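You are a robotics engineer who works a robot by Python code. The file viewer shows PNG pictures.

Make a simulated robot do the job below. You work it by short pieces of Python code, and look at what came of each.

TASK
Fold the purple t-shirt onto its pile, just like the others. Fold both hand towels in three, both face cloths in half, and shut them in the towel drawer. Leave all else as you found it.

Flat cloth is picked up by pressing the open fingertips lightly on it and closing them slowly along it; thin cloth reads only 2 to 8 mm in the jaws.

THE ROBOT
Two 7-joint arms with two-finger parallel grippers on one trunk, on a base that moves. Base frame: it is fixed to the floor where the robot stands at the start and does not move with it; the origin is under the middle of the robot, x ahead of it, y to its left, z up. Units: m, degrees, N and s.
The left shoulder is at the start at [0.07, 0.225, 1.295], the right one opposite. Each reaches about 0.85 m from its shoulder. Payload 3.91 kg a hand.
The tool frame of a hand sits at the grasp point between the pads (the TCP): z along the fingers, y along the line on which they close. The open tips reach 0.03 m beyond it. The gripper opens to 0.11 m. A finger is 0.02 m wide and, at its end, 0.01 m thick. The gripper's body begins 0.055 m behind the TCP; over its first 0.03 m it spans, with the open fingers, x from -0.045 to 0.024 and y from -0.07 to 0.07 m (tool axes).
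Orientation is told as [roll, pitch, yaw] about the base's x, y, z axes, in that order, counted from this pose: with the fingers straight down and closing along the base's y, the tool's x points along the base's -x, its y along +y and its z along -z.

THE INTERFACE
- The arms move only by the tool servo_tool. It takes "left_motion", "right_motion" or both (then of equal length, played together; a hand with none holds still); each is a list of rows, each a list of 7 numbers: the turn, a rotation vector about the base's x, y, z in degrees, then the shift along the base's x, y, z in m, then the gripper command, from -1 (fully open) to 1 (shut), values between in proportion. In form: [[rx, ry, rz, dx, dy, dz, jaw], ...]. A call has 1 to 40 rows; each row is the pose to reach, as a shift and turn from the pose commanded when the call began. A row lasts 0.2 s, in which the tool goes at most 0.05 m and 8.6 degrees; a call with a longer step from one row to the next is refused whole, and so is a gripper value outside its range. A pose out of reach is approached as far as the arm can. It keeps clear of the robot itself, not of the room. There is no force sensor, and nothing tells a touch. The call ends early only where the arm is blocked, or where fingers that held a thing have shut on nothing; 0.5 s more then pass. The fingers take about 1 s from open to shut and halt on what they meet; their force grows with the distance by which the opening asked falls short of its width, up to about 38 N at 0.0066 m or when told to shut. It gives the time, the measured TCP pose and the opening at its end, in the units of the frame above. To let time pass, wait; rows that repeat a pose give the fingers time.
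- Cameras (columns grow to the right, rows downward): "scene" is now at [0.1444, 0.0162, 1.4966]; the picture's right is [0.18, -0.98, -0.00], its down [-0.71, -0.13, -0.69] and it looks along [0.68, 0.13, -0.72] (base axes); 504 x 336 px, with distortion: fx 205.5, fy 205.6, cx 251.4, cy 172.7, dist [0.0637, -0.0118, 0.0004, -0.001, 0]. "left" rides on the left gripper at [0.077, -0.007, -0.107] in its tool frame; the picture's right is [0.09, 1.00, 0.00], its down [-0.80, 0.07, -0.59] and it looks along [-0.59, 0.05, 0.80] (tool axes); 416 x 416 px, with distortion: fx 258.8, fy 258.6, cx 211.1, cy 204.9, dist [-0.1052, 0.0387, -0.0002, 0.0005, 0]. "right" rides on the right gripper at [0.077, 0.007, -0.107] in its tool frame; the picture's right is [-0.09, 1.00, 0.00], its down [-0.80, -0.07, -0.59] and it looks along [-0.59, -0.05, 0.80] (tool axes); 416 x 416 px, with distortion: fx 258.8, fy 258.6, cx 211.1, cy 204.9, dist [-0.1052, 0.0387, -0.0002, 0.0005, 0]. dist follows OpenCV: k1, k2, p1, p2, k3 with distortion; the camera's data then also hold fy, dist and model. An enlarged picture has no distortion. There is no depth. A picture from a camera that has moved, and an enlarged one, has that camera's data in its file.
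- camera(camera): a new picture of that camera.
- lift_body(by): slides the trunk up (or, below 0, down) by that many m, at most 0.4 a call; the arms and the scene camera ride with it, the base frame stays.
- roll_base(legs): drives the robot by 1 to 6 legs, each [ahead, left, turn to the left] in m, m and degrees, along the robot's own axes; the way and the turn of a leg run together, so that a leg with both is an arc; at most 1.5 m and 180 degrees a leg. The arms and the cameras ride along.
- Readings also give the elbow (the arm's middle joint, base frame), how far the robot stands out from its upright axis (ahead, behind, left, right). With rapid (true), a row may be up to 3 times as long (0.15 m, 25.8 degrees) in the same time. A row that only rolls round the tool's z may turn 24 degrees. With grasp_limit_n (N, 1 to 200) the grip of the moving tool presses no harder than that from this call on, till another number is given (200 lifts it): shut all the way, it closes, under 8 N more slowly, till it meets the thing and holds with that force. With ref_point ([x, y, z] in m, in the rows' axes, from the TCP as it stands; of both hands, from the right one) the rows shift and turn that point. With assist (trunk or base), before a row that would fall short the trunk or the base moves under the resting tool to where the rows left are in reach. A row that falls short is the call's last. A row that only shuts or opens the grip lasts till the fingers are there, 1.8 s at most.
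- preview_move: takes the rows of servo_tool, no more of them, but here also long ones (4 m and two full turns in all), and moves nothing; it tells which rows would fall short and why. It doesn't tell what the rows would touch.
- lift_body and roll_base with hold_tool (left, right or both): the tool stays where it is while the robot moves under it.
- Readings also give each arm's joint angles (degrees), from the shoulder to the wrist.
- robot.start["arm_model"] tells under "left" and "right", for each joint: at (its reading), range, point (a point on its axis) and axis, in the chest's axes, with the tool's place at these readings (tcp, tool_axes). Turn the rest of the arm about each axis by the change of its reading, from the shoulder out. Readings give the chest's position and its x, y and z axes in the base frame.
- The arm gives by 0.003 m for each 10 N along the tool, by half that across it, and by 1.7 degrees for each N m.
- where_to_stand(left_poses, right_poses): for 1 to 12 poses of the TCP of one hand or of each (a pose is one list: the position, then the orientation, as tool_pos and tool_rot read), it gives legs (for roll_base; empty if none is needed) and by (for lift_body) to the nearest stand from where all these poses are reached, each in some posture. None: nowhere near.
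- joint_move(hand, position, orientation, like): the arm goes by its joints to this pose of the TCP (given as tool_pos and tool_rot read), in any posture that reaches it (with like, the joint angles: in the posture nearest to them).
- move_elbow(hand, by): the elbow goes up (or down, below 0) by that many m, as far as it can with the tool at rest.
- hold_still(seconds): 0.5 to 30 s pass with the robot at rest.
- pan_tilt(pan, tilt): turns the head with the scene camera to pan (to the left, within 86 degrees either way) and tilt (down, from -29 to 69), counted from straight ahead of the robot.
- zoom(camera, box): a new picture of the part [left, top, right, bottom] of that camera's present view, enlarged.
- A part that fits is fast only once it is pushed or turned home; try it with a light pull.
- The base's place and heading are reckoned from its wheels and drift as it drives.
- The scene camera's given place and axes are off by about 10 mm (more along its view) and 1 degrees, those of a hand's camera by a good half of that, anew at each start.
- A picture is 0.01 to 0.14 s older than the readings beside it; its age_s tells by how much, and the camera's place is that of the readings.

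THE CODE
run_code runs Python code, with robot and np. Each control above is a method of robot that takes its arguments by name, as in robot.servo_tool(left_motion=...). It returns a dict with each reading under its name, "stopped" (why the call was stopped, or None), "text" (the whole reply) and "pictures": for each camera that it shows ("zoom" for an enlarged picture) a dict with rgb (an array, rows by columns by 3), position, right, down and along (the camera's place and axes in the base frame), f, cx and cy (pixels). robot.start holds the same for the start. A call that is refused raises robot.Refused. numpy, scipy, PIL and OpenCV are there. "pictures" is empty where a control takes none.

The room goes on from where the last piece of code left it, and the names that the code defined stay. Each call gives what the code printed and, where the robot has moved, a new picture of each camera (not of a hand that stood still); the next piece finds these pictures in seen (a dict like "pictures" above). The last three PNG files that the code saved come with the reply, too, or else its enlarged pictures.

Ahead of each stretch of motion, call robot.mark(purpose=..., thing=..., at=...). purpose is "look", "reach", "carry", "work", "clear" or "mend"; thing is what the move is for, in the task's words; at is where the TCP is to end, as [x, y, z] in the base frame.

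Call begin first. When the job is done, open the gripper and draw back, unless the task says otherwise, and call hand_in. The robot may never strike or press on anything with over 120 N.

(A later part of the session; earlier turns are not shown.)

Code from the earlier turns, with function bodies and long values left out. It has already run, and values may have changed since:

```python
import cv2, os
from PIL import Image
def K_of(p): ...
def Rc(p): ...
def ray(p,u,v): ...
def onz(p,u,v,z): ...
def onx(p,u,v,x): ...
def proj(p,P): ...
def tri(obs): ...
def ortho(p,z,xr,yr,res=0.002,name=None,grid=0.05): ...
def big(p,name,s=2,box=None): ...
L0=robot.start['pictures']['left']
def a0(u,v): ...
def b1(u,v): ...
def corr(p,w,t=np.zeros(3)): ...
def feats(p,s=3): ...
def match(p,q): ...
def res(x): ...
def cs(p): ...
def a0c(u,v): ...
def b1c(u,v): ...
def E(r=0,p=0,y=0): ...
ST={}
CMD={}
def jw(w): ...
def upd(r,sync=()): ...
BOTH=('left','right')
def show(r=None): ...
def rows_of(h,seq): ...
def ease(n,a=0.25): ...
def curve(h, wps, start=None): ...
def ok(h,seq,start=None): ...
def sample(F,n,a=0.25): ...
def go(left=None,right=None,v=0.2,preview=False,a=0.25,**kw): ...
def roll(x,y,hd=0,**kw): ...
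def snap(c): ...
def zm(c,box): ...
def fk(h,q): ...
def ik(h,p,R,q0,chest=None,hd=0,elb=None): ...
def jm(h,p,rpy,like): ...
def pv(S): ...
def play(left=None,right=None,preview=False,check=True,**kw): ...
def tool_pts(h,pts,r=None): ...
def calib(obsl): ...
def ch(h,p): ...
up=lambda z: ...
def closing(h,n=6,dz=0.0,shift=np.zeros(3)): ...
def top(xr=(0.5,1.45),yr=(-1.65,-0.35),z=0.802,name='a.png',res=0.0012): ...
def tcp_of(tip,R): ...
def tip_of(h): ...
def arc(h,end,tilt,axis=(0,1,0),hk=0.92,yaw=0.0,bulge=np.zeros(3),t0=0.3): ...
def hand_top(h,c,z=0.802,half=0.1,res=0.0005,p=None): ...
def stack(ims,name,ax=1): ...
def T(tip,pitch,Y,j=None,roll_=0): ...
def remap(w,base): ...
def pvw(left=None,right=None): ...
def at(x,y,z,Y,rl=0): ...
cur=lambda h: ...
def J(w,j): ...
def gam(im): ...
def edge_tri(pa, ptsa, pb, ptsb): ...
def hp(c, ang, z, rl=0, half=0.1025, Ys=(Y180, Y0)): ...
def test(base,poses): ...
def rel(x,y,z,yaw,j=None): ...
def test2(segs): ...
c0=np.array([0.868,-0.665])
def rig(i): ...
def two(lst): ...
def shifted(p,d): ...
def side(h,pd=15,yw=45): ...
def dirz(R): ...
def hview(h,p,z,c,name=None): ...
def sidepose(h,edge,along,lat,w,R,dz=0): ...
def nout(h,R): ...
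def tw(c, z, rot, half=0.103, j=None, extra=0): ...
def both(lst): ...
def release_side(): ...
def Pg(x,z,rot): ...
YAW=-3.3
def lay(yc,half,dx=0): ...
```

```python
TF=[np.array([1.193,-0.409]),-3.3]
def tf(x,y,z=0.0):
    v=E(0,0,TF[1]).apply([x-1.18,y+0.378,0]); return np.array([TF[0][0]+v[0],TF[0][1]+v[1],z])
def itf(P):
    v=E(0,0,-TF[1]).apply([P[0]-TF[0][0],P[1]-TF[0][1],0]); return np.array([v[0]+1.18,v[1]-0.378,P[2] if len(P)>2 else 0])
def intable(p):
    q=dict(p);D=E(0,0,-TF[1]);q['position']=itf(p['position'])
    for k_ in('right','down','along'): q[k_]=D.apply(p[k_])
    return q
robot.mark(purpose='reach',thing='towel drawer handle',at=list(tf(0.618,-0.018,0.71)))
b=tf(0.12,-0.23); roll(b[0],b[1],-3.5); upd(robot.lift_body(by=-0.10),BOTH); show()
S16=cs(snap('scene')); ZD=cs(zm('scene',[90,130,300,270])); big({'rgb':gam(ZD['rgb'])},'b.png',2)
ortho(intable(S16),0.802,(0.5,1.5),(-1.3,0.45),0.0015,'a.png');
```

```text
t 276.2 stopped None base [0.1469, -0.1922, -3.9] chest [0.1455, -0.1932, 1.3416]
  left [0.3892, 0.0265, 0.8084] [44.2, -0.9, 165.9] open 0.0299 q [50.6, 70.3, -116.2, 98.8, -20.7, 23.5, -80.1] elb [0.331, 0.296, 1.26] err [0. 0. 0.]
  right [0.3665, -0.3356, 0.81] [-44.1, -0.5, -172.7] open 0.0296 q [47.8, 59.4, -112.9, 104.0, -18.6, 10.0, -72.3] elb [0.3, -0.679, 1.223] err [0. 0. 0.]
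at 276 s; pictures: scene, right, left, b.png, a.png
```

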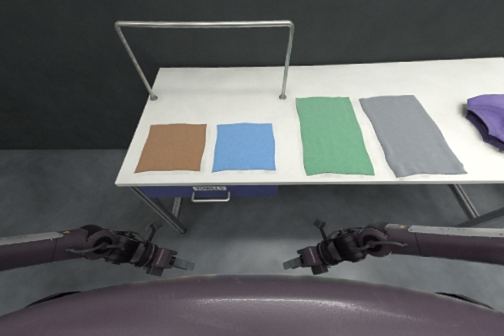

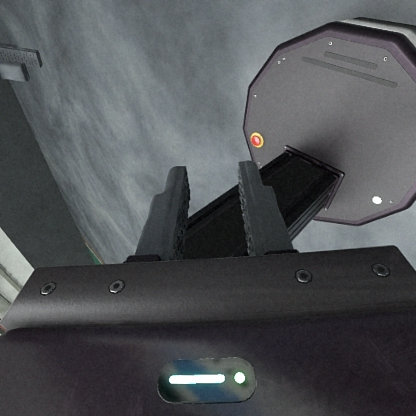

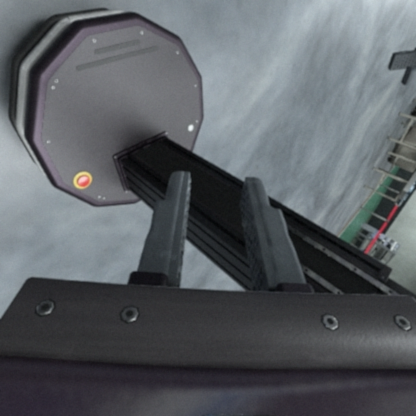

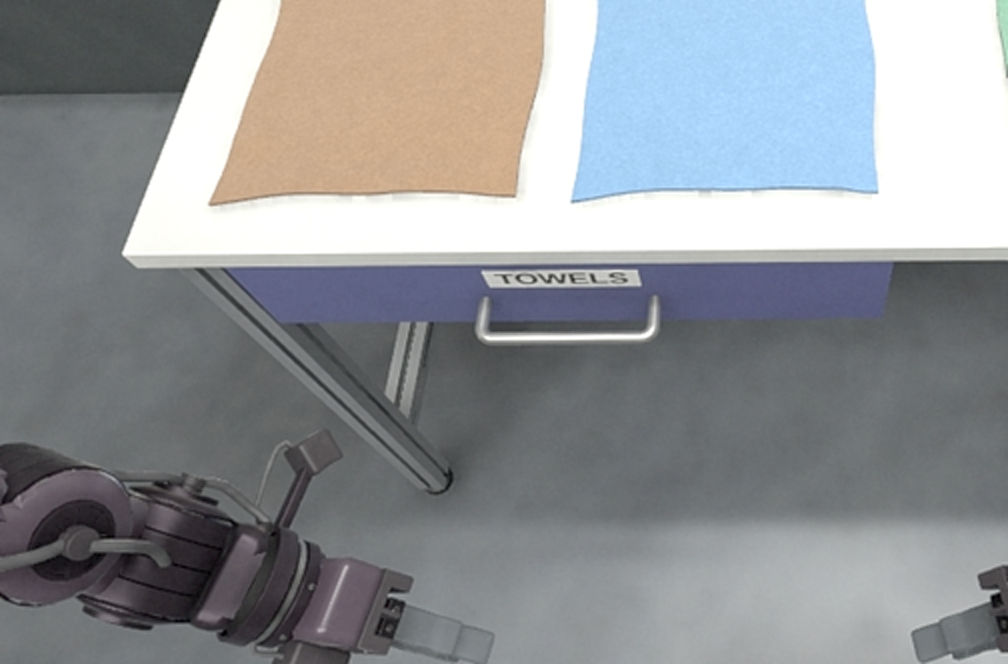

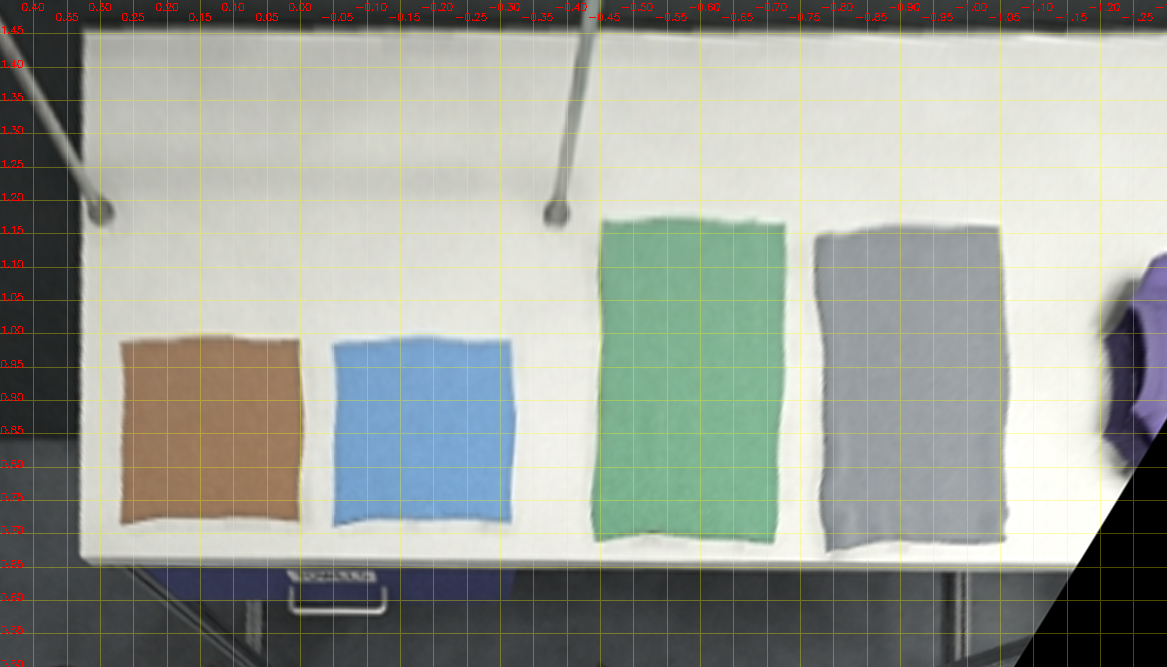

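```python
ZDt=intable(ZD)
for xf in (0.655,0.665,0.675):
    P=onx(ZDt,242.5,149.5,xf); print(xf,P,'bar',onz(ZDt,243,169,P[2]),onz(ZDt,325,167.5,P[2]),'bottom',onx(ZDt,142,161,xf),onx(ZDt,442,159,xf))
print(tri([(ZDt,242,168),a0c(305,727)]),tri([(ZDt,242,168),c0(272,541)]) if callable(c0) else tri([(ZDt,242,168),(L0,135.7,270.2)]))
print(tri([(ZDt,142,161),(L0,283,268.5)]))
YAW=-3.3
RH=E(0,0,YAW)*E(0,-50,0)*E(0,0,-90); dH=dirz(RH); print(dH)
bar=tf(0.622,-0.035,0.685)
try:
    go(left=[(bar-0.09*dH,RH,jw(0.045))],right=[rel(0.32,-0.24,0.90,90,jw(0.045))],v=0.16); show()
    LH=ch('left',snap('left')); big({'rgb':gam(LH['rgb'])},'a.png',2)
except RuntimeError as e: print(e)
```

```text
0.655 [0.655  0.037  0.7253] bar [0.6164 0.0307 0.7253] [ 0.6171 -0.115   0.7253] bottom [0.655  0.2383 0.6832] [ 0.655  -0.3298  0.6729]
0.665 [0.665  0.0434 0.7054] bar [0.6255 0.037  0.7054] [ 0.6261 -0.1123  0.7054] bottom [0.665  0.2498 0.6622] [ 0.665  -0.3325  0.6516]
0.675 [0.675  0.0499 0.6854] bar [0.6345 0.0433 0.6854] [ 0.6352 -0.1096  0.6854] bottom [0.675  0.2612 0.6412] [ 0.675  -0.3351  0.6304]
(array([0.6566, 0.0594, 0.6423]), [0.00033782829460821405, 0.0003378282946080379]) (array([0.6393, 0.0491, 0.6896]), [0.0059449195260119604, 0.005944919526011886])
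(array([0.6816, 0.2791, 0.6335]), [0.012043841488588006, 0.012043841488587899])
[ 0.7648 -0.0441 -0.6428]
t 280.7 stopped None base [0.1469, -0.1922, -3.9] chest [0.1463, -0.1942, 1.3408]
  left [0.586, -0.0313, 0.7423] [49.9, 0.1, -93.3] open 0.0449 q [18.8, 39.1, -89.6, 79.8, 38.6, -34.2, -23.9] elb [0.318, 0.194, 1.109] err [-0.0008 -0.0008 -0.0006]
  right [0.4507, -0.4546, 0.9294] [0.1, -0.1, 86.4] open 0.0456 q [63.5, 64.7, -92.7, 122.4, -72.6, -23.6, 54.2] elb [0.31, -0.693, 1.275] err [ 0.0009 -0.0012 -0.0006]
at 281 s; pictures: scene, right, left, a.png
```

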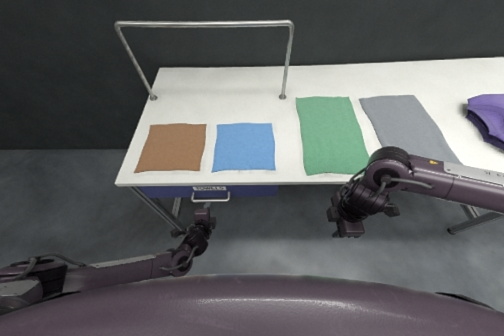

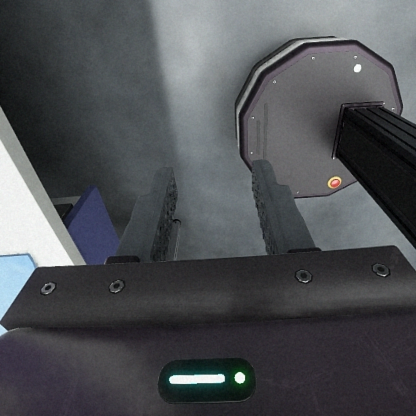

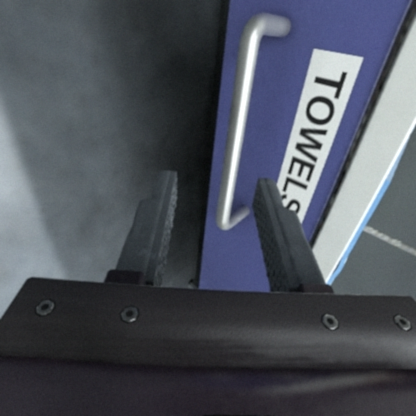

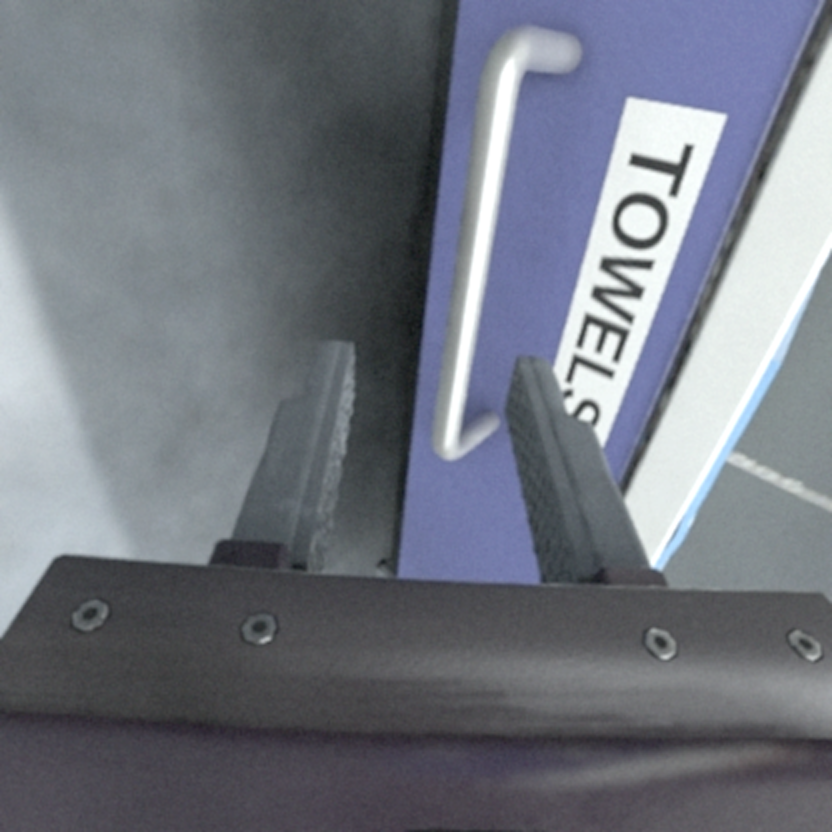

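```python
A=tri([(LH,287,26),(ZD,242.5,149.5)]);B=tri([(LH,246,210),(ZD,327.5,148)]);C=tri([(LH,256,23),(ZD,241.5,167.5)]);D_=tri([(LH,223.5,225),(ZD,326.5,166.5)])
for n,x in zip('ABCD',(A,B,C,D_)): print(n,x,itf(x[0]))
print('label',itf(tri([(LH,363.5,57),(ZD,241,135)])[0]), 'face bottom',itf(onx(LH,222,70,A[0][0])),'face top',itf(onx(LH,378,75,A[0][0])))
```

```text
A (array([0.7071, 0.0446, 0.6987]), [0.0012304928132518232, 0.0012304928132518876]) [0.6688 0.0469 0.6987]
B (array([ 0.6976, -0.1163,  0.6986]), [0.0003842623231281949, 0.0003842623231281364]) [ 0.6686 -0.1143  0.6986]
C (array([0.6726, 0.0452, 0.6941]), [0.0016934365931476243, 0.0016934365931475354]) [0.6344 0.0455 0.6941]
D (array([ 0.661 , -0.1138,  0.6968]), [9.356524675508695e-05, 9.356524675501937e-05]) [ 0.6319 -0.1139  0.6968]
label [0.6699 0.036  0.754 ] face bottom [0.671  0.0094 0.6459] face top [0.6698 0.0294 0.7666]
at 281 s; pictures: none, as the robot has not moved
```

```python
bar=tf(0.6315,-0.034,0.697); gH=bar-0.010*dH; ex=E(0,0,YAW).apply([1.,0,0]); ey=E(0,0,YAW).apply([0,1.,0])
try:
    go(left=[(gH-0.04*dH,RH,jw(0.032)),(gH,RH,None)],v=0.07)
    robot.mark(purpose='work',thing='towel drawer, pull open',at=list(gH-0.25*ex))
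    play(left=[(gH,RH,1.0)]); show()
    go(left=[(gH-0.25*ex,RH,None)],v=0.11); show()
    big({'rgb':gam(zm('scene',[90,130,330,290])['rgb'])},'b.png',2)
except RuntimeError as e: print(e)
```

```text
t 283.6 stopped None base [0.1468, -0.1922, -3.9] chest [0.1466, -0.1945, 1.3404]
  left [0.6562, -0.035, 0.702] [49.8, 0.1, -93.3] open 0.0117 q [23.8, 28.3, -86.8, 58.7, 27.8, -26.6, -15.9] elb [0.347, 0.143, 1.091] err [-0.0014 -0.0014 -0.0014]
  right [0.4506, -0.4547, 0.9294] [0.1, -0.1, 86.4] open 0.0456 q [63.6, 64.7, -92.7, 122.6, -72.7, -23.6, 54.2] elb [0.31, -0.694, 1.275] err [ 0.0008 -0.0013 -0.0006]
t 286.4 stopped None base [0.1469, -0.1922, -3.8] chest [0.1461, -0.194, 1.3413]
  left [0.4089, -0.0193, 0.7019] [50.1, 0.1, -93.2] open 0.0117 q [3.4, 35.3, -100.9, 74.7, 64.2, -28.6, -29.1] elb [0.249, 0.183, 1.086] err [ 0.0009 -0.0001 -0.0015]
  right [0.4509, -0.4544, 0.9295] [0.1, -0.1, 86.4] open 0.0456 q [63.5, 64.6, -92.7, 122.3, -72.5, -23.6, 54.1] elb [0.3099, -0.693, 1.275] err [ 0.0011 -0.001  -0.0005]
at 286 s; pictures: scene, left, b.png
```

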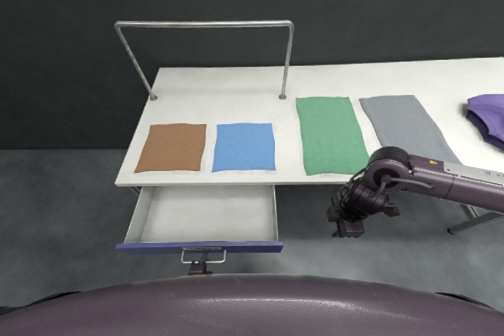

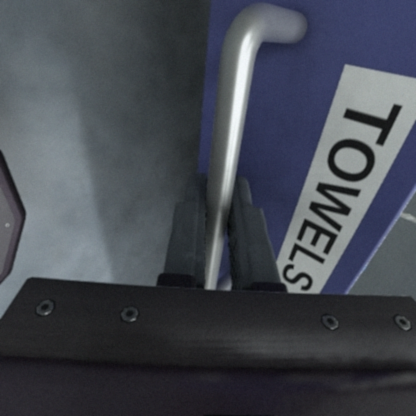

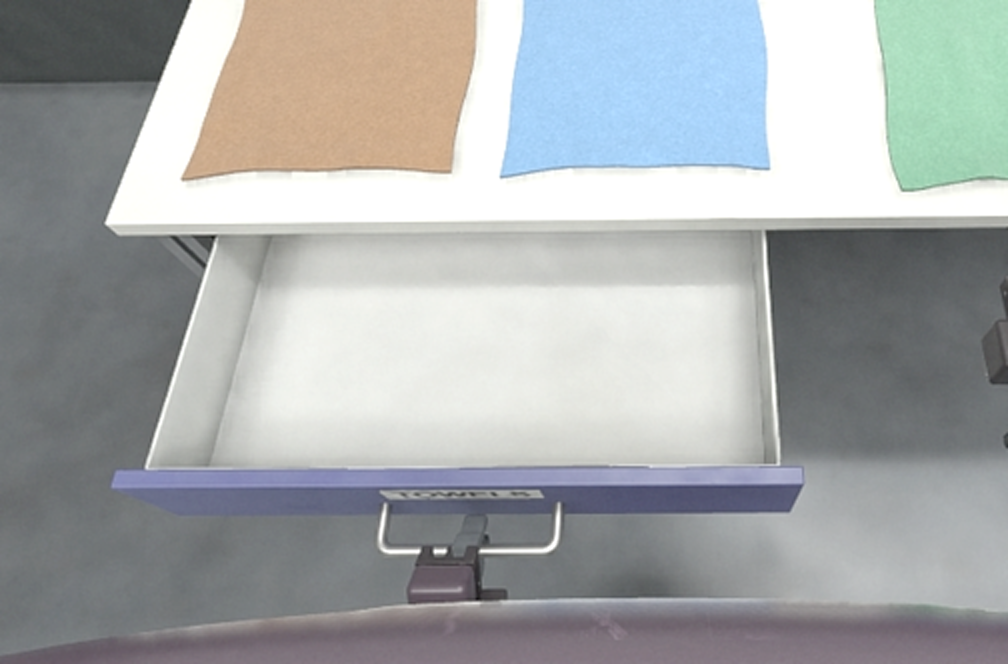

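```python
Z=intable(cs(zm('scene',[90,130,330,290])))
print('face top',onz(Z,57,236,0.767),onz(Z,401,234,0.767))
print('wall tops',onz(Z,76,233,0.755),onz(Z,388,231,0.755),'floor',onz(Z,105,232,0.655),onz(Z,135,118,0.655),onz(Z,381,231,0.655),onz(Z,375,116,0.655))
go(left=[(gH-0.36*ex,RH,None)],preview=True)
for s_ in (0.275,0.30):
    go(left=[(gH-s_*ex,RH,None)],v=0.05,a=0)
    e=(np.array(ST['left_tool_pos'])-CMD['left'][0])@ex; print(s_,e)
    if e>0.003: break
show(); big({'rgb':gam(zm('scene',[90,150,330,310])['rgb'])},'b.png',2)
```

```text
face top [0.4378 0.2642 0.767 ] [ 0.4339 -0.3281  0.767 ]
wall tops [0.4455 0.2399 0.755 ] [ 0.4421 -0.3076  0.755 ] floor [0.4716 0.2424 0.655 ] [0.7276 0.2426 0.655 ] [ 0.4667 -0.3047  0.655 ] [ 0.7234 -0.3079  0.655 ]
every row is in reach
0.275 0.0014820383521650061
0.3 0.0015312246753403473
t 288.2 stopped None base [0.1469, -0.1922, -3.9] chest [0.1458, -0.194, 1.3413]
  left [0.3596, -0.0162, 0.7019] [50.1, 0.0, -93.2] open 0.0117 q [-1.8, 34.1, -102.1, 73.2, 70.1, -26.4, -30.7] elb [0.225, 0.179, 1.082] err [ 0.0015  0.0001 -0.0015]
  right [0.4507, -0.4545, 0.9294] [0.1, -0.1, 86.4] open 0.0456 q [63.5, 64.6, -92.7, 122.3, -72.5, -23.6, 54.0] elb [0.3099, -0.693, 1.275] err [ 0.0009 -0.0011 -0.0006]
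at 288 s; pictures: scene, left, b.png
```

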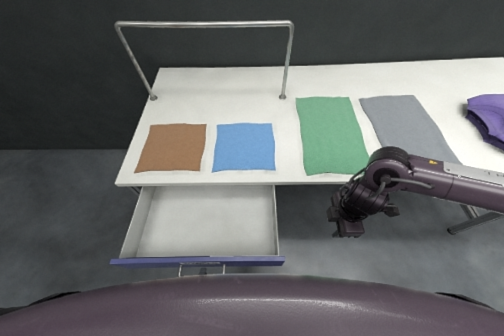

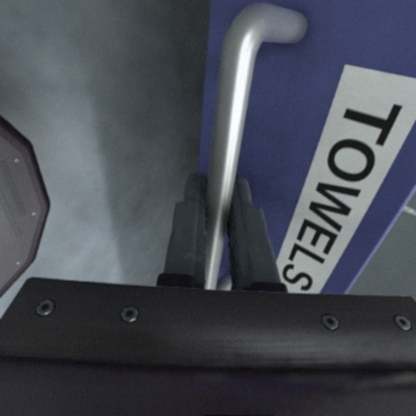

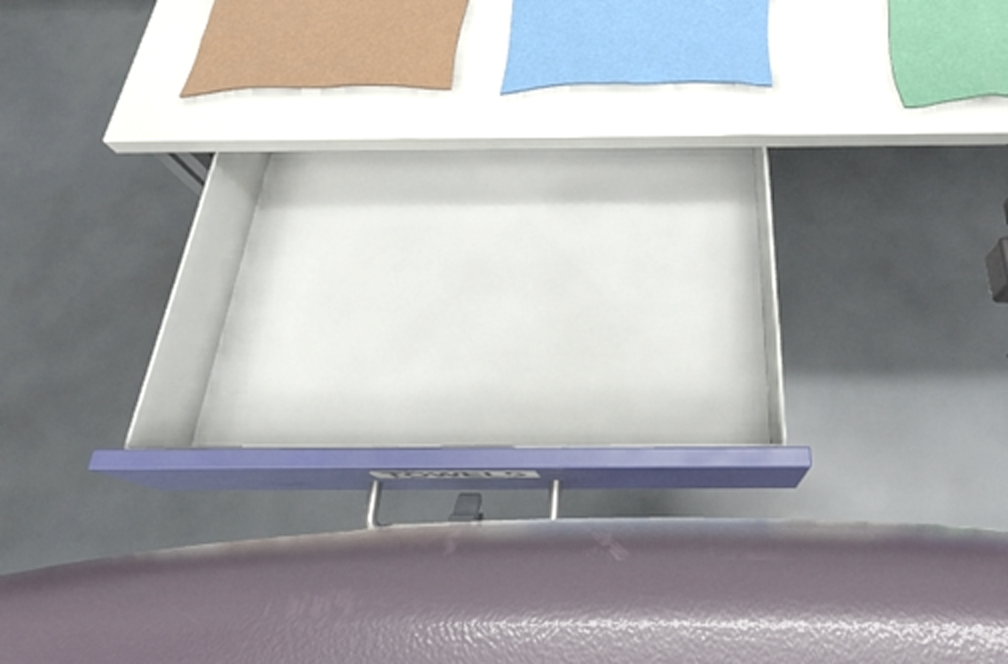

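```python
for s_ in (0.315,0.33,0.345,0.36):
    go(left=[(gH-s_*ex,RH,None)],v=0.04,a=0)
    e=(np.array(ST['left_tool_pos'])-CMD['left'][0])@ex; print(s_,e,ST['left_opening'])
    if e>0.003: break
show(); big({'rgb':gam(zm('scene',[90,150,330,310])['rgb'])},'b.png',2)
```

```text
0.315 0.0014044556202048885 0.0117
0.33 0.0012719301623735834 0.0117
0.345 0.0006402337962350976 0.0117
0.36 0.0008129672860838694 0.0117
t 291.4 stopped None base [0.1469, -0.1922, -3.9] chest [0.1446, -0.1939, 1.3413]
  left [0.299, -0.0124, 0.7019] [50.1, 0.0, -93.2] open 0.0117 q [-11.6, 32.1, -97.4, 70.1, 74.0, -19.7, -33.3] elb [0.181, 0.173, 1.083] err [ 0.0008  0.0004 -0.0015]
  right [0.4503, -0.4545, 0.9294] [0.1, -0.1, 86.4] open 0.0456 q [63.5, 64.5, -92.7, 122.1, -72.5, -23.5, 54.0] elb [0.311, -0.693, 1.275] err [ 0.0005 -0.0011 -0.0006]
at 291 s; pictures: scene, left, b.png
```

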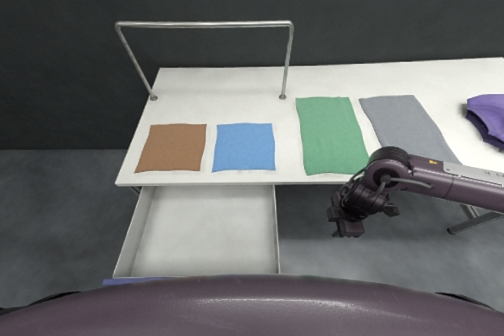

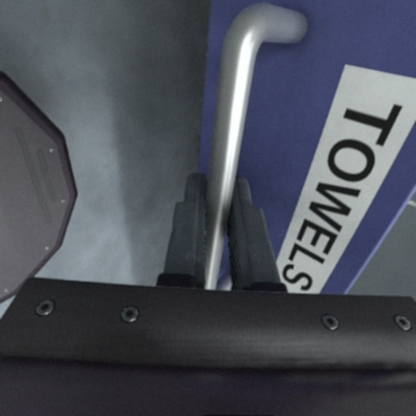

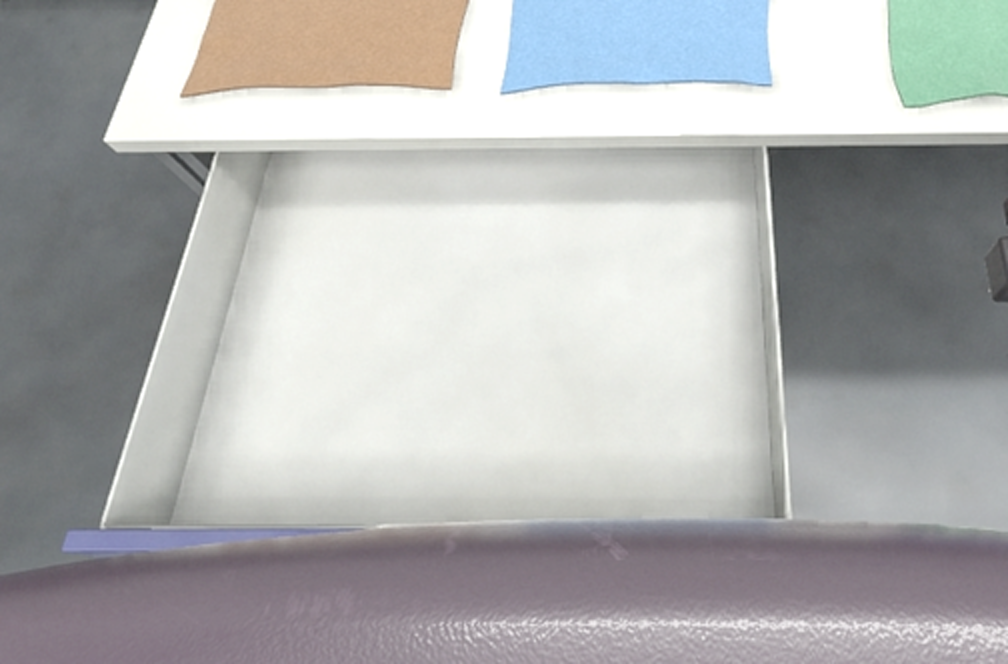

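```python
try:
    for s_ in (0.375,0.39):
        go(left=[(gH-s_*ex,RH,None)],v=0.04,a=0)
        e=(np.array(ST['left_tool_pos'])-CMD['left'][0])@ex; print(s_,e,ST['left_opening'])
        if e>0.003: break
    upd(ST,['left']); p=CMD['left'][0]; OPEN=float((gH-p)@ex); print('open',OPEN)
    YLt=E(0,0,YAW-90);YRt=E(0,0,YAW+90)
    w=[(p-0.004*dH,RH,jw(0.035)),(p-0.04*dH,RH,None),(p-0.05*dH+up(0.08)+0.03*ey,E(0,0,YAW)*E(0,-35,0)*E(0,0,-90),None),rel(0.32,0.22,0.90,-90,jw(0.05))]
    go(left=w,preview=True)
except RuntimeError as e: print(e)
```

```text
0.375 0.0014848716842396558 0.0117
0.39 0.001252512044746904 0.0117
open 0.38874748795525305
every row is in reach
at 293 s; pictures: scene, left
```

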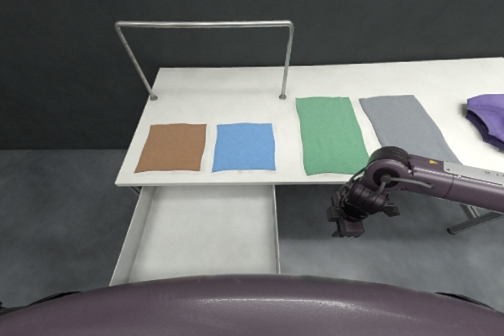

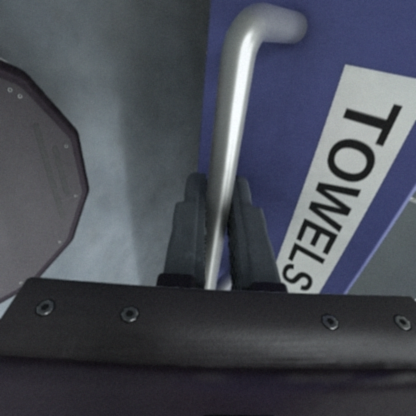

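```python
robot.mark(purpose='clear',thing='towel drawer handle',at=list(w[-1][0]))
go(left=w,v=0.13); show()
robot.mark(purpose='reach',thing='green hand towel, at a third of its length',at=list(tf(0.846,-0.58,0.835)))
b=tf(0.32,-0.58); roll(b[0],b[1],-3.5); show()
S17=cs(snap('scene')); ZG=cs(zm('scene',[150,90,390,250]))
ortho(intable(S17),0.803,(0.6,1.3),(-1.2,0.35),0.0013,'a.png'); ortho(intable(ZG),0.804,(0.64,1.22),(-0.80,-0.34),0.0007,'b.png',0.02);
```

```text
t 298.0 stopped None base [0.1469, -0.1922, -3.9] chest [0.1467, -0.1939, 1.3401]
  left [0.4791, 0.0041, 0.9306] [0.0, 0.1, -93.9] open 0.0497 q [44.1, 59.8, -69.8, 122.0, -83.4, -29.3, 56.3] elb [0.365, 0.268, 1.225] err [-0.002  -0.0014  0.0006]
  right [0.4507, -0.4545, 0.9294] [0.1, -0.1, 86.4] open 0.0456 q [63.6, 64.7, -92.6, 122.6, -72.7, -23.5, 54.2] elb [0.31, -0.694, 1.275] err [ 0.0009 -0.0011 -0.0006]
t 300.7 stopped None base [0.3209, -0.5691, -4.1] chest [0.3251, -0.5663, 1.3401]
  left [0.658, -0.3698, 0.9306] [0.1, 0.0, -94.1] open 0.0497 q [44.1, 59.9, -69.8, 122.1, -83.4, -29.4, 56.3] elb [0.546, -0.108, 1.225] err [0. 0. 0.]
  right [0.6285, -0.8284, 0.9302] [0.0, 0.0, 86.2] open 0.0456 q [63.6, 64.8, -92.6, 122.7, -72.7, -23.6, 54.3] elb [0.4879, -1.069, 1.275] err [0. 0. 0.]
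at 301 s; pictures: scene, right, left, a.png, b.png
```

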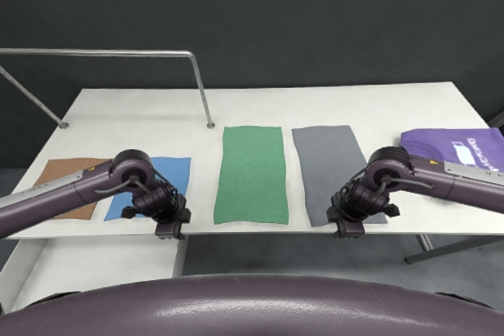

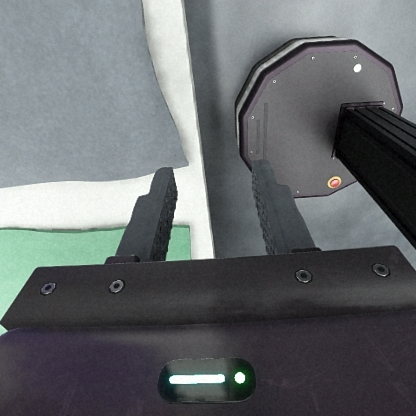

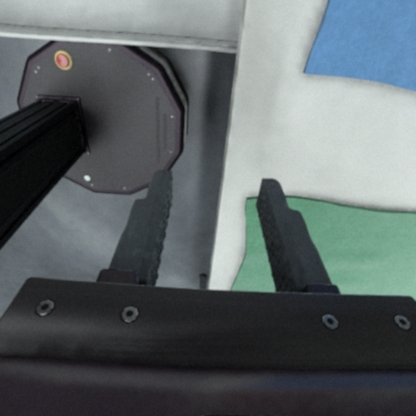

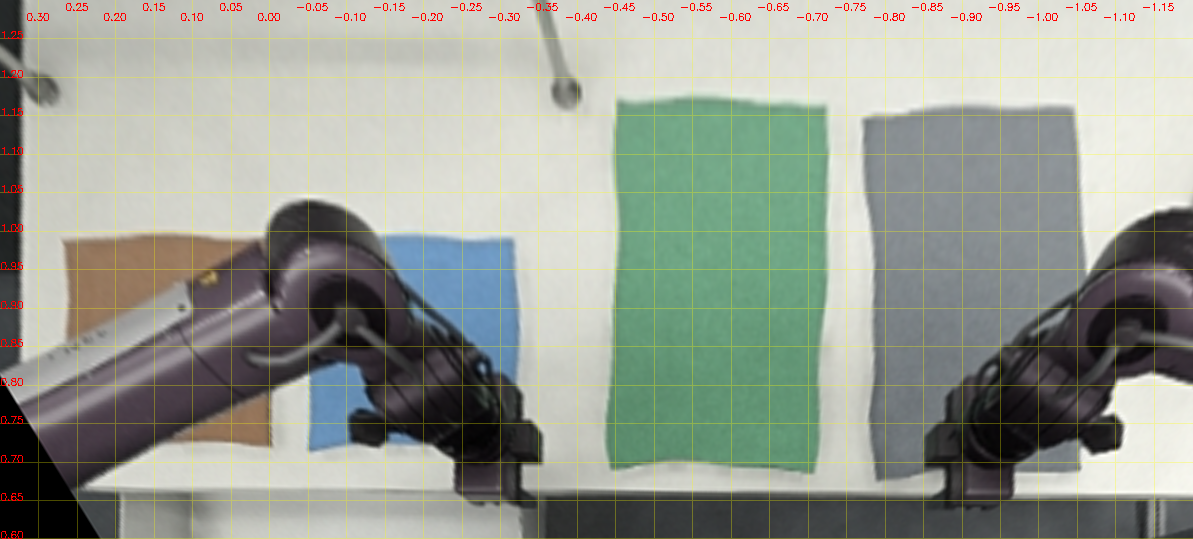

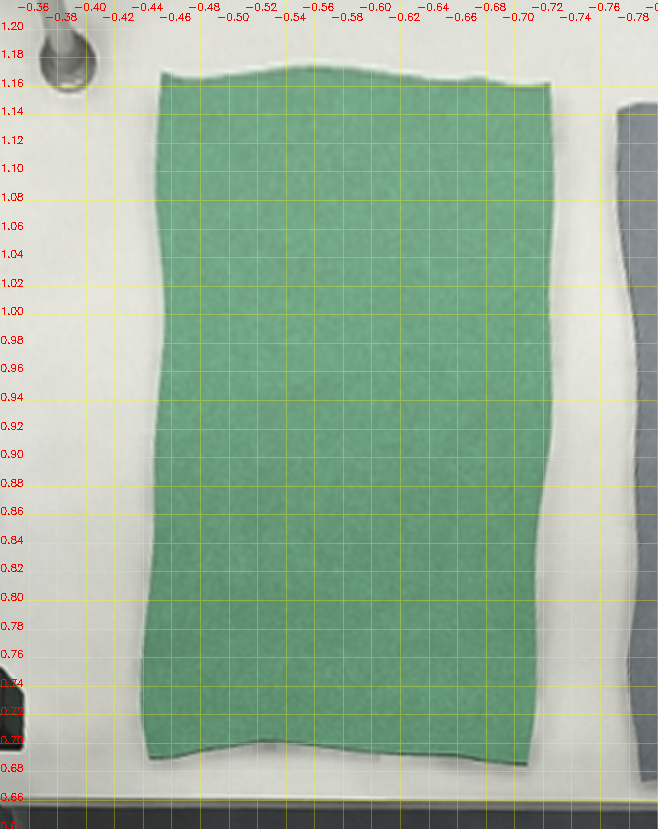

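```python
print('NL by hand',itf(onz(ch('left',seen['left']),246,197,0.804)),'edge',itf(onz(ch('left',seen['left']),228,150,0.8)),itf(onz(ch('right',seen['right']),203,150,0.8)))
def pr2(x,y,z,half=0.108,yaw=0.0,pitch=0.0,j=None):
    # both hands, closing across the fold line, in table coordinates
    out={};D=E(0,0,TF[1]+yaw)
    for h,s in(('left',1),('right',-1)):
        R=D*E(0,pitch,0)*E(0,0,-90*s); out[h]=(tcp_of(tf(x,y,z)+D.apply([0,s*half,0]),R),R,j)
    return out
def press(x,y,z,half,yaw,w,v=0.14):
    go(**both([pr2(x-0.01,y,z+0.05,half,yaw,j=jw(w)),pr2(x,y,z+0.012,half,yaw)]),v=v)
    go(**both([pr2(x,y,z,half,yaw)]),v=0.03,a=0)
try:
    press(0.842,-0.582,0.8015,0.108,-1.3,0.05); show()
except RuntimeError as e: print(e)
```

```text
NL by hand [ 0.6846 -0.4395  0.804 ] edge [ 0.6599 -0.3902  0.8   ] [ 0.6531 -0.8039  0.8   ]
t 304.9 stopped None base [0.321, -0.5694, -4.1] chest [0.327, -0.5687, 1.3406]
  left [0.8535, -0.4869, 0.8342] [-0.1, 0.1, -94.6] open 0.0497 q [66.9, 18.0, -99.3, 59.4, -64.7, -10.7, 40.3] elb [0.679, -0.294, 1.224] err [ 0.001  -0.0013  0.0027]
  right [0.8371, -0.7021, 0.8337] [-0.2, 0.1, 85.3] open 0.0496 q [68.6, 14.7, -103.2, 58.6, -63.3, -8.7, 45.0] elb [0.645, -0.874, 1.229] err [ 0.0019 -0.0012  0.0022]
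at 305 s; pictures: scene, right, left
```

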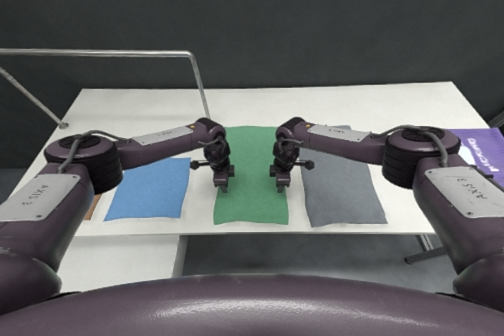

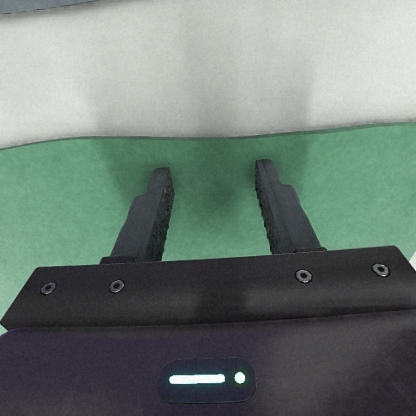

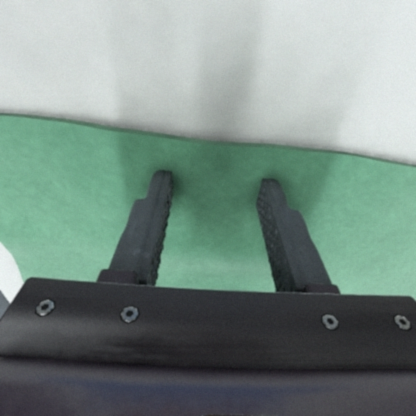

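```python
robot.mark(purpose='work',thing='green hand towel, pinch first fold',at=list(CMD['right'][0]))
try:
    play(left=closing('left',7,0.001),right=closing('right',7,0.001)); show()
    stack([gam(zm('left',[130,100,300,270])['rgb']),gam(zm('right',[130,90,300,260])['rgb'])],'b.png')
    if min(ST['left_opening'],ST['right_opening'])>0.003:
        robot.mark(purpose='carry',thing='green hand towel, to the drawer',at=list(tf(0.5,-0.035,0.72)))
        go(**both([pr2(0.845,-0.582,0.90,0.109,-1.0),pr2(0.83,-0.582,1.03,0.109,0),pr2(0.76,-0.58,1.135,0.109,0,-8)]),v=0.14); show()
except RuntimeError as e: print(e)
```

```text
t 313.8 stopped None base [0.321, -0.5694, -4.1] chest [0.3277, -0.5686, 1.3404]
  left [0.8542, -0.4867, 0.8343] [0.2, 0.1, -94.3] open 0.0055 q [66.9, 18.4, -99.2, 60.0, -64.4, -11.2, 40.6] elb [0.679, -0.292, 1.223] err [ 0.0017 -0.0011  0.0018]
  right [0.837, -0.7023, 0.8339] [0.2, -0.1, 85.7] open 0.0072 q [68.6, 14.8, -103.0, 58.7, -63.4, -8.3, 44.5] elb [0.644, -0.875, 1.229] err [ 0.0018 -0.0014  0.0014]
t 317.2 stopped None base [0.321, -0.5694, -4.1] chest [0.3274, -0.5686, 1.34]
  left [0.7645, -0.4782, 1.1653] [7.9, -0.2, -93.3] open 0.0054 q [127.1, 34.7, -114.6, 119.3, -72.1, 17.0, 82.9] elb [0.628, -0.208, 1.489] err [ 0.0003 -0.0008  0.0006]
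  right [0.7523, -0.6966, 1.1637] [-7.8, -0.1, 86.5] open 0.0042 q [126.1, 30.2, -113.8, 116.8, -71.0, 17.6, 84.0] elb [0.588, -0.948, 1.492] err [ 0.0007 -0.0015 -0.001 ]
at 317 s; pictures: scene, right, left, b.png
```

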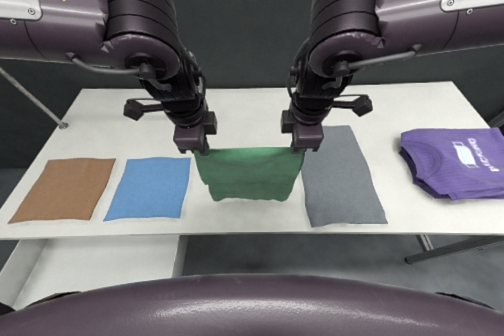

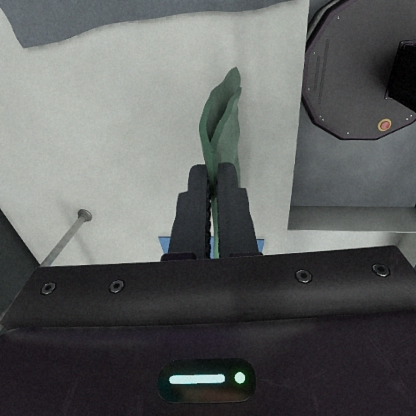

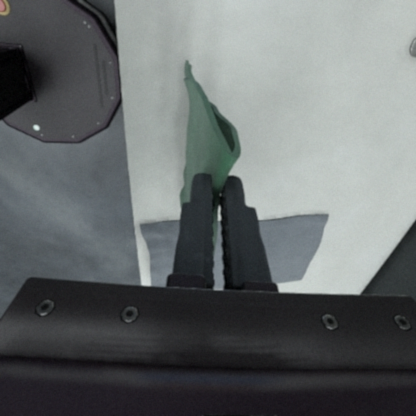

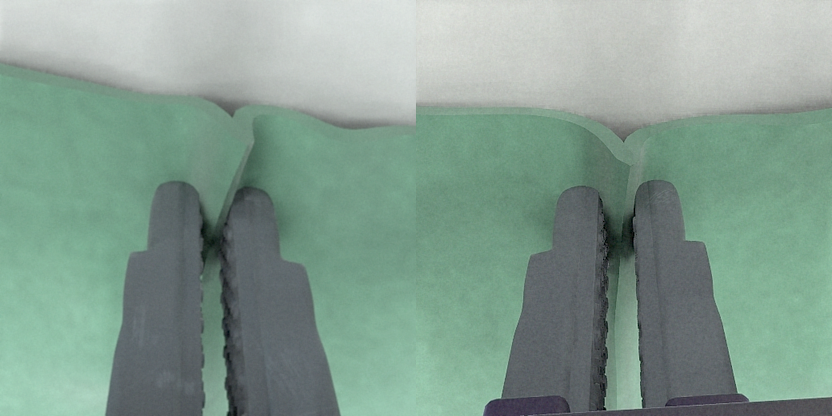

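```python
b=tf(0.11,-0.035); roll(b[0],b[1],-3.6); show()
S18=cs(snap('scene')); ortho(intable(S18),0.802,(0.5,1.3),(-0.8,0.45),0.0012,'a.png')
L=intable(ch('left',snap('left')));R_=intable(ch('right',snap('right')))
print(itf(tip_of('left')),itf(tip_of('right')))
```

```text
t 323.4 stopped None base [0.1483, -0.0048, -4.4] chest [0.1505, -0.0016, 1.34]
  left [0.5883, 0.0882, 1.1651] [7.8, 0.2, -93.4] open 0.0054 q [127.1, 34.2, -114.6, 118.9, -72.3, 17.1, 82.8] elb [0.451, 0.358, 1.489] err [0. 0. 0.]
  right [0.5759, -0.1297, 1.1634] [-8.0, -0.1, 86.8] open 0.0042 q [126.2, 30.3, -113.8, 116.9, -71.0, 17.4, 83.6] elb [0.409, -0.38, 1.492] err [0. 0. 0.]
[0.5518 0.0837 1.1354] [ 0.552  -0.1346  1.1337]
at 324 s; pictures: scene, right, left, a.png
```

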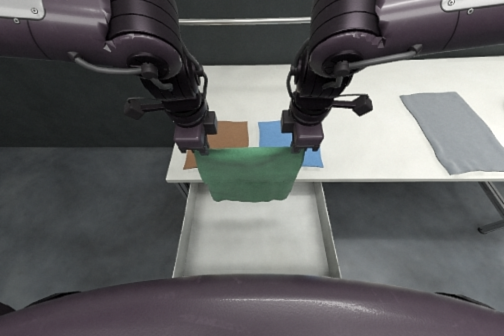

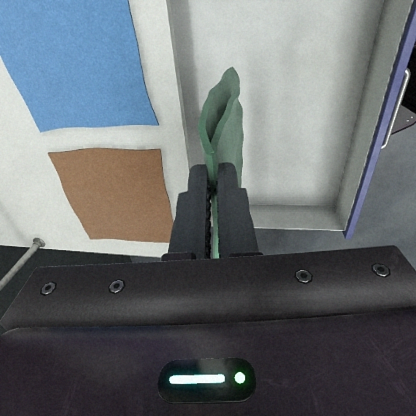

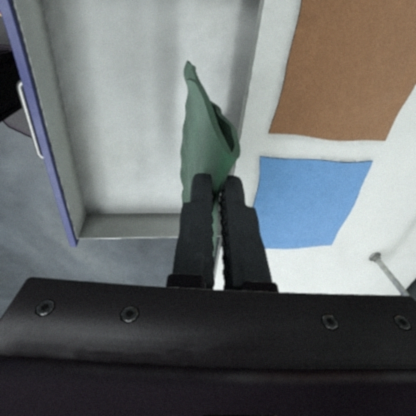

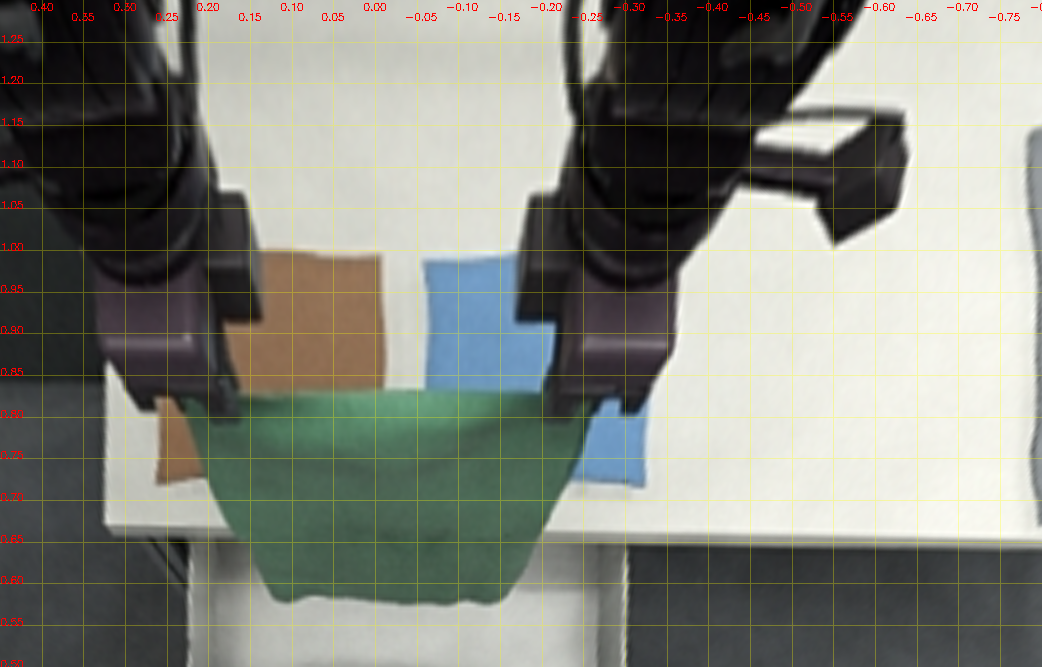

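```python
def reloc(seenpt,truept,dyaw):
    Pw=tf(*seenpt); TF[1]+=dyaw
    v=E(0,0,TF[1]).apply([truept[0]-1.18,truept[1]+0.378,0]); TF[0]=Pw[:2]-v[:2]; print(TF)
reloc((0.671,0.323),(0.659,0.331),-1.0)
L=intable(ch('left',snap('left')));R_=intable(ch('right',snap('right')));S=intable(S18)
print('tail L',tri([(L,188,62),(S,214,200.5)]),'tail R',tri([(R_,235,68),(S,286,200)]))
print('right wall top/front',onz(L,80,237,0.755),'floor corner',onz(L,88,213,0.655),onz(L,88,213,0.66))
print('left wall top/front',onz(R_,343,230,0.755),'floor corner',onz(R_,337,206,0.655),onz(R_,337,206,0.66))
print('edge',onz(L,258,50,0.80),onz(R_,172,60,0.80))
stack([gam(ortho(p,0.655,(0.22,0.75),(-0.4,0.33),0.0012)) for p in(L,R_)],'a.png')
```

```text
[array([ 1.1916, -0.4259]), -4.3]
tail L (array([0.5472, 0.118 , 0.8399]), [0.001462762993021411, 0.0014627629930215442]) tail R (array([ 0.5535, -0.1446,  0.8319]), [0.0007347903241037615, 0.000734790324103692])
right wall top/front [ 0.3028 -0.3079  0.755 ] floor corner [ 0.3004 -0.3097  0.655 ] [ 0.3021 -0.3057  0.66  ]
left wall top/front [0.2917 0.2452 0.755 ] floor corner [0.2837 0.2441 0.655 ] [0.2856 0.2404 0.66  ]
edge [0.6607 0.1431 0.8   ] [ 0.6614 -0.1573  0.8   ]
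at 326 s; pictures: a.png
```

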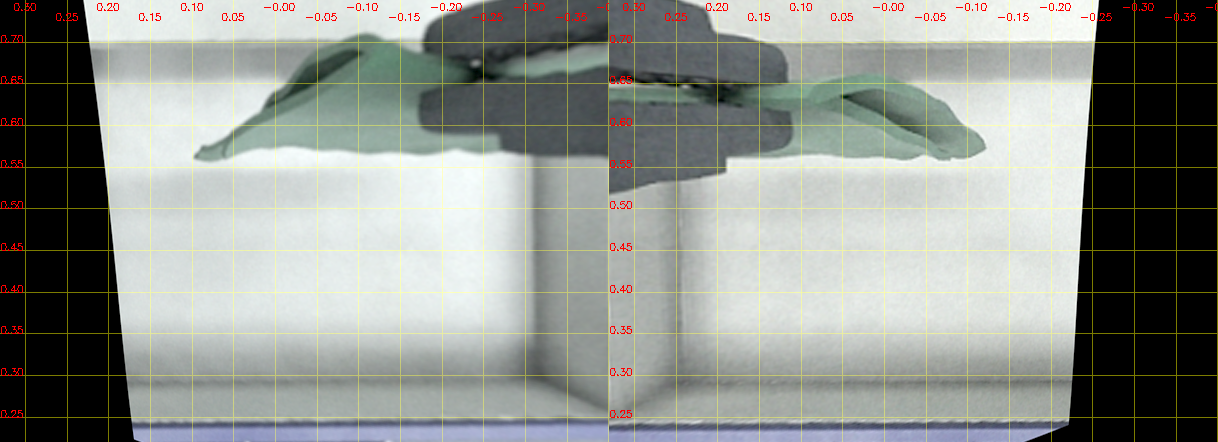

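```python
YD=-0.033
robot.mark(purpose='work',thing='green hand towel, fold in three in the drawer',at=list(tf(0.49,YD-0.109,0.715)))
def D2(x,z,pitch=0,j=None,y=None,half=0.109): return pr2(x,YD if y is None else y,z,half,0,pitch,j)
def look(name='b.png',z=0.665,xr=(0.28,0.70),box=[150,150,360,290]):
    global L,R_,Zs
    L=intable(ch('left',snap('left')));R_=intable(ch('right',snap('right')));Zs=intable(cs(zm('scene',box)))
    stack([gam(cv2.resize(L['rgb'],None,fx=1.4,fy=1.4)),gam(cv2.resize(R_['rgb'],None,fx=1.4,fy=1.4))],name)
    Image.fromarray(gam(ortho(Zs,z,xr,(-0.33,0.26),0.0007,None,0.02))).save('a.png')
try:
    go(**both([D2(0.49,1.05,-4),D2(0.462,0.985,0),D2(0.487,0.945,3),D2(0.555,0.888,3),D2(0.618,0.83,-3)]),v=0.10); show(); look()
except RuntimeError as e: print(e)
```

```text
t 330.2 stopped None base [0.1482, -0.0046, -4.4] chest [0.1509, -0.0001, 1.341]
  left [0.6626, 0.0704, 0.8598] [3.0, 0.0, -94.4] open 0.0053 q [84.1, 16.0, -125.7, 75.2, -50.9, 0.5, 61.9] elb [0.524, 0.266, 1.299] err [-0.001   0.0014 -0.0002]
  right [0.646, -0.1469, 0.8598] [-2.8, 0.0, 85.8] open 0.0041 q [84.5, 16.6, -126.3, 75.8, -50.5, 0.8, 62.4] elb [0.482, -0.319, 1.301] err [-0.0013  0.0014 -0.0002]
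at 331 s; pictures: scene, right, left, b.png, a.png
```

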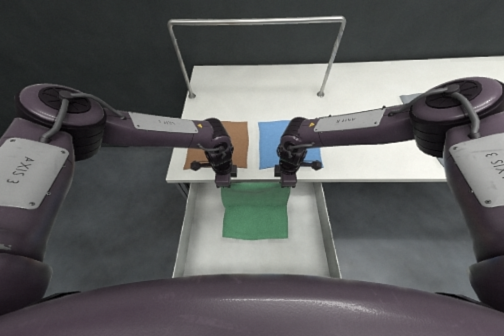

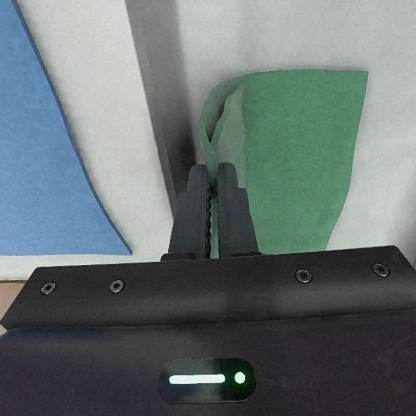

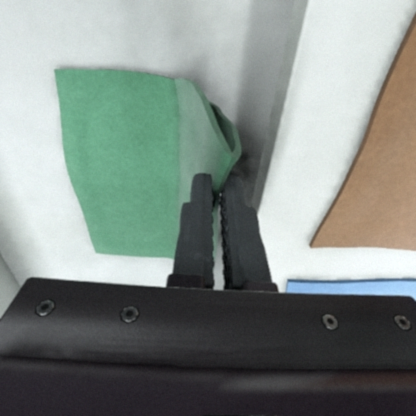

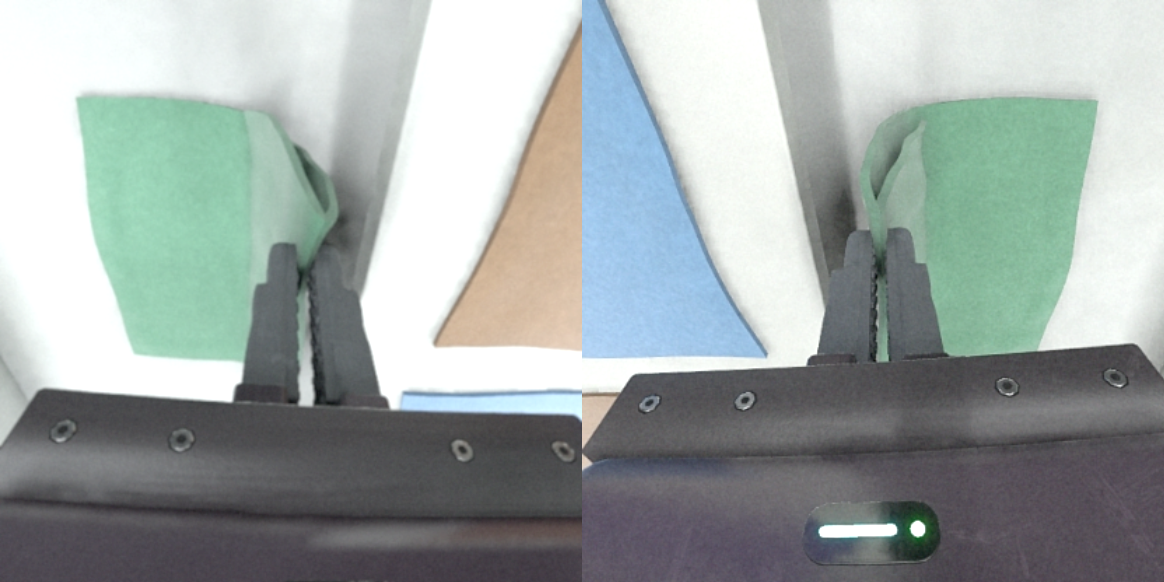

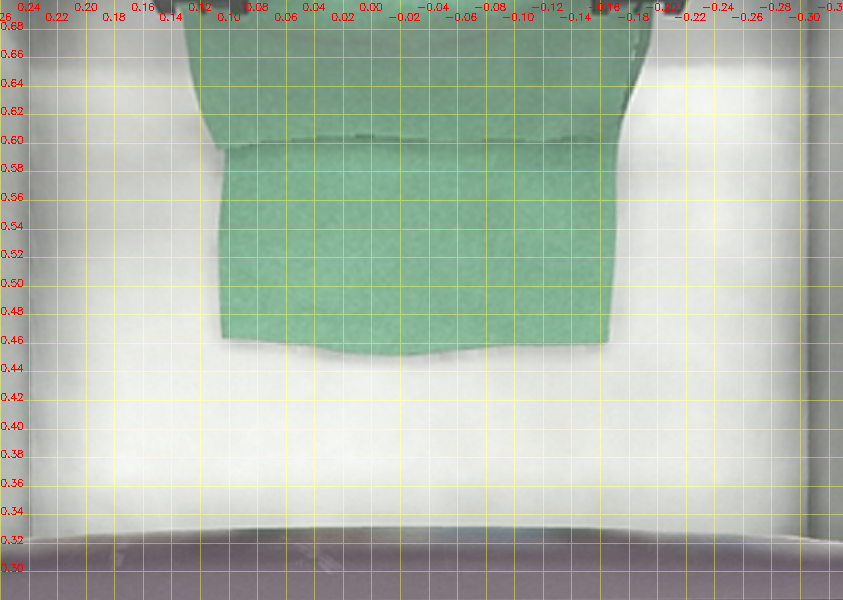

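```python
try:
    go(**both([D2(0.627,0.812,-14),D2(0.626,0.792,-22)]),v=0.05); show(); look()
except RuntimeError as e: print(e)
```

```text
t 334.1 stopped None base [0.1482, -0.0046, -4.4] chest [0.1504, 0.0, 1.3402]
  left [0.6614, 0.0703, 0.8202] [22.1, -0.2, -94.4] open 0.0053 q [75.5, 21.6, -124.3, 82.5, -37.2, -27.9, 57.8] elb [0.509, 0.296, 1.258] err [-0.0006  0.0011  0.0004]
  right [0.644, -0.1467, 0.8198] [-22.1, 0.0, 85.7] open 0.0041 q [75.7, 22.2, -124.7, 83.2, -37.1, -28.2, 58.4] elb [0.463, -0.346, 1.259] err [-0.0016  0.0015 -0.    ]
at 334 s; pictures: scene, right, left, b.png, a.png
```

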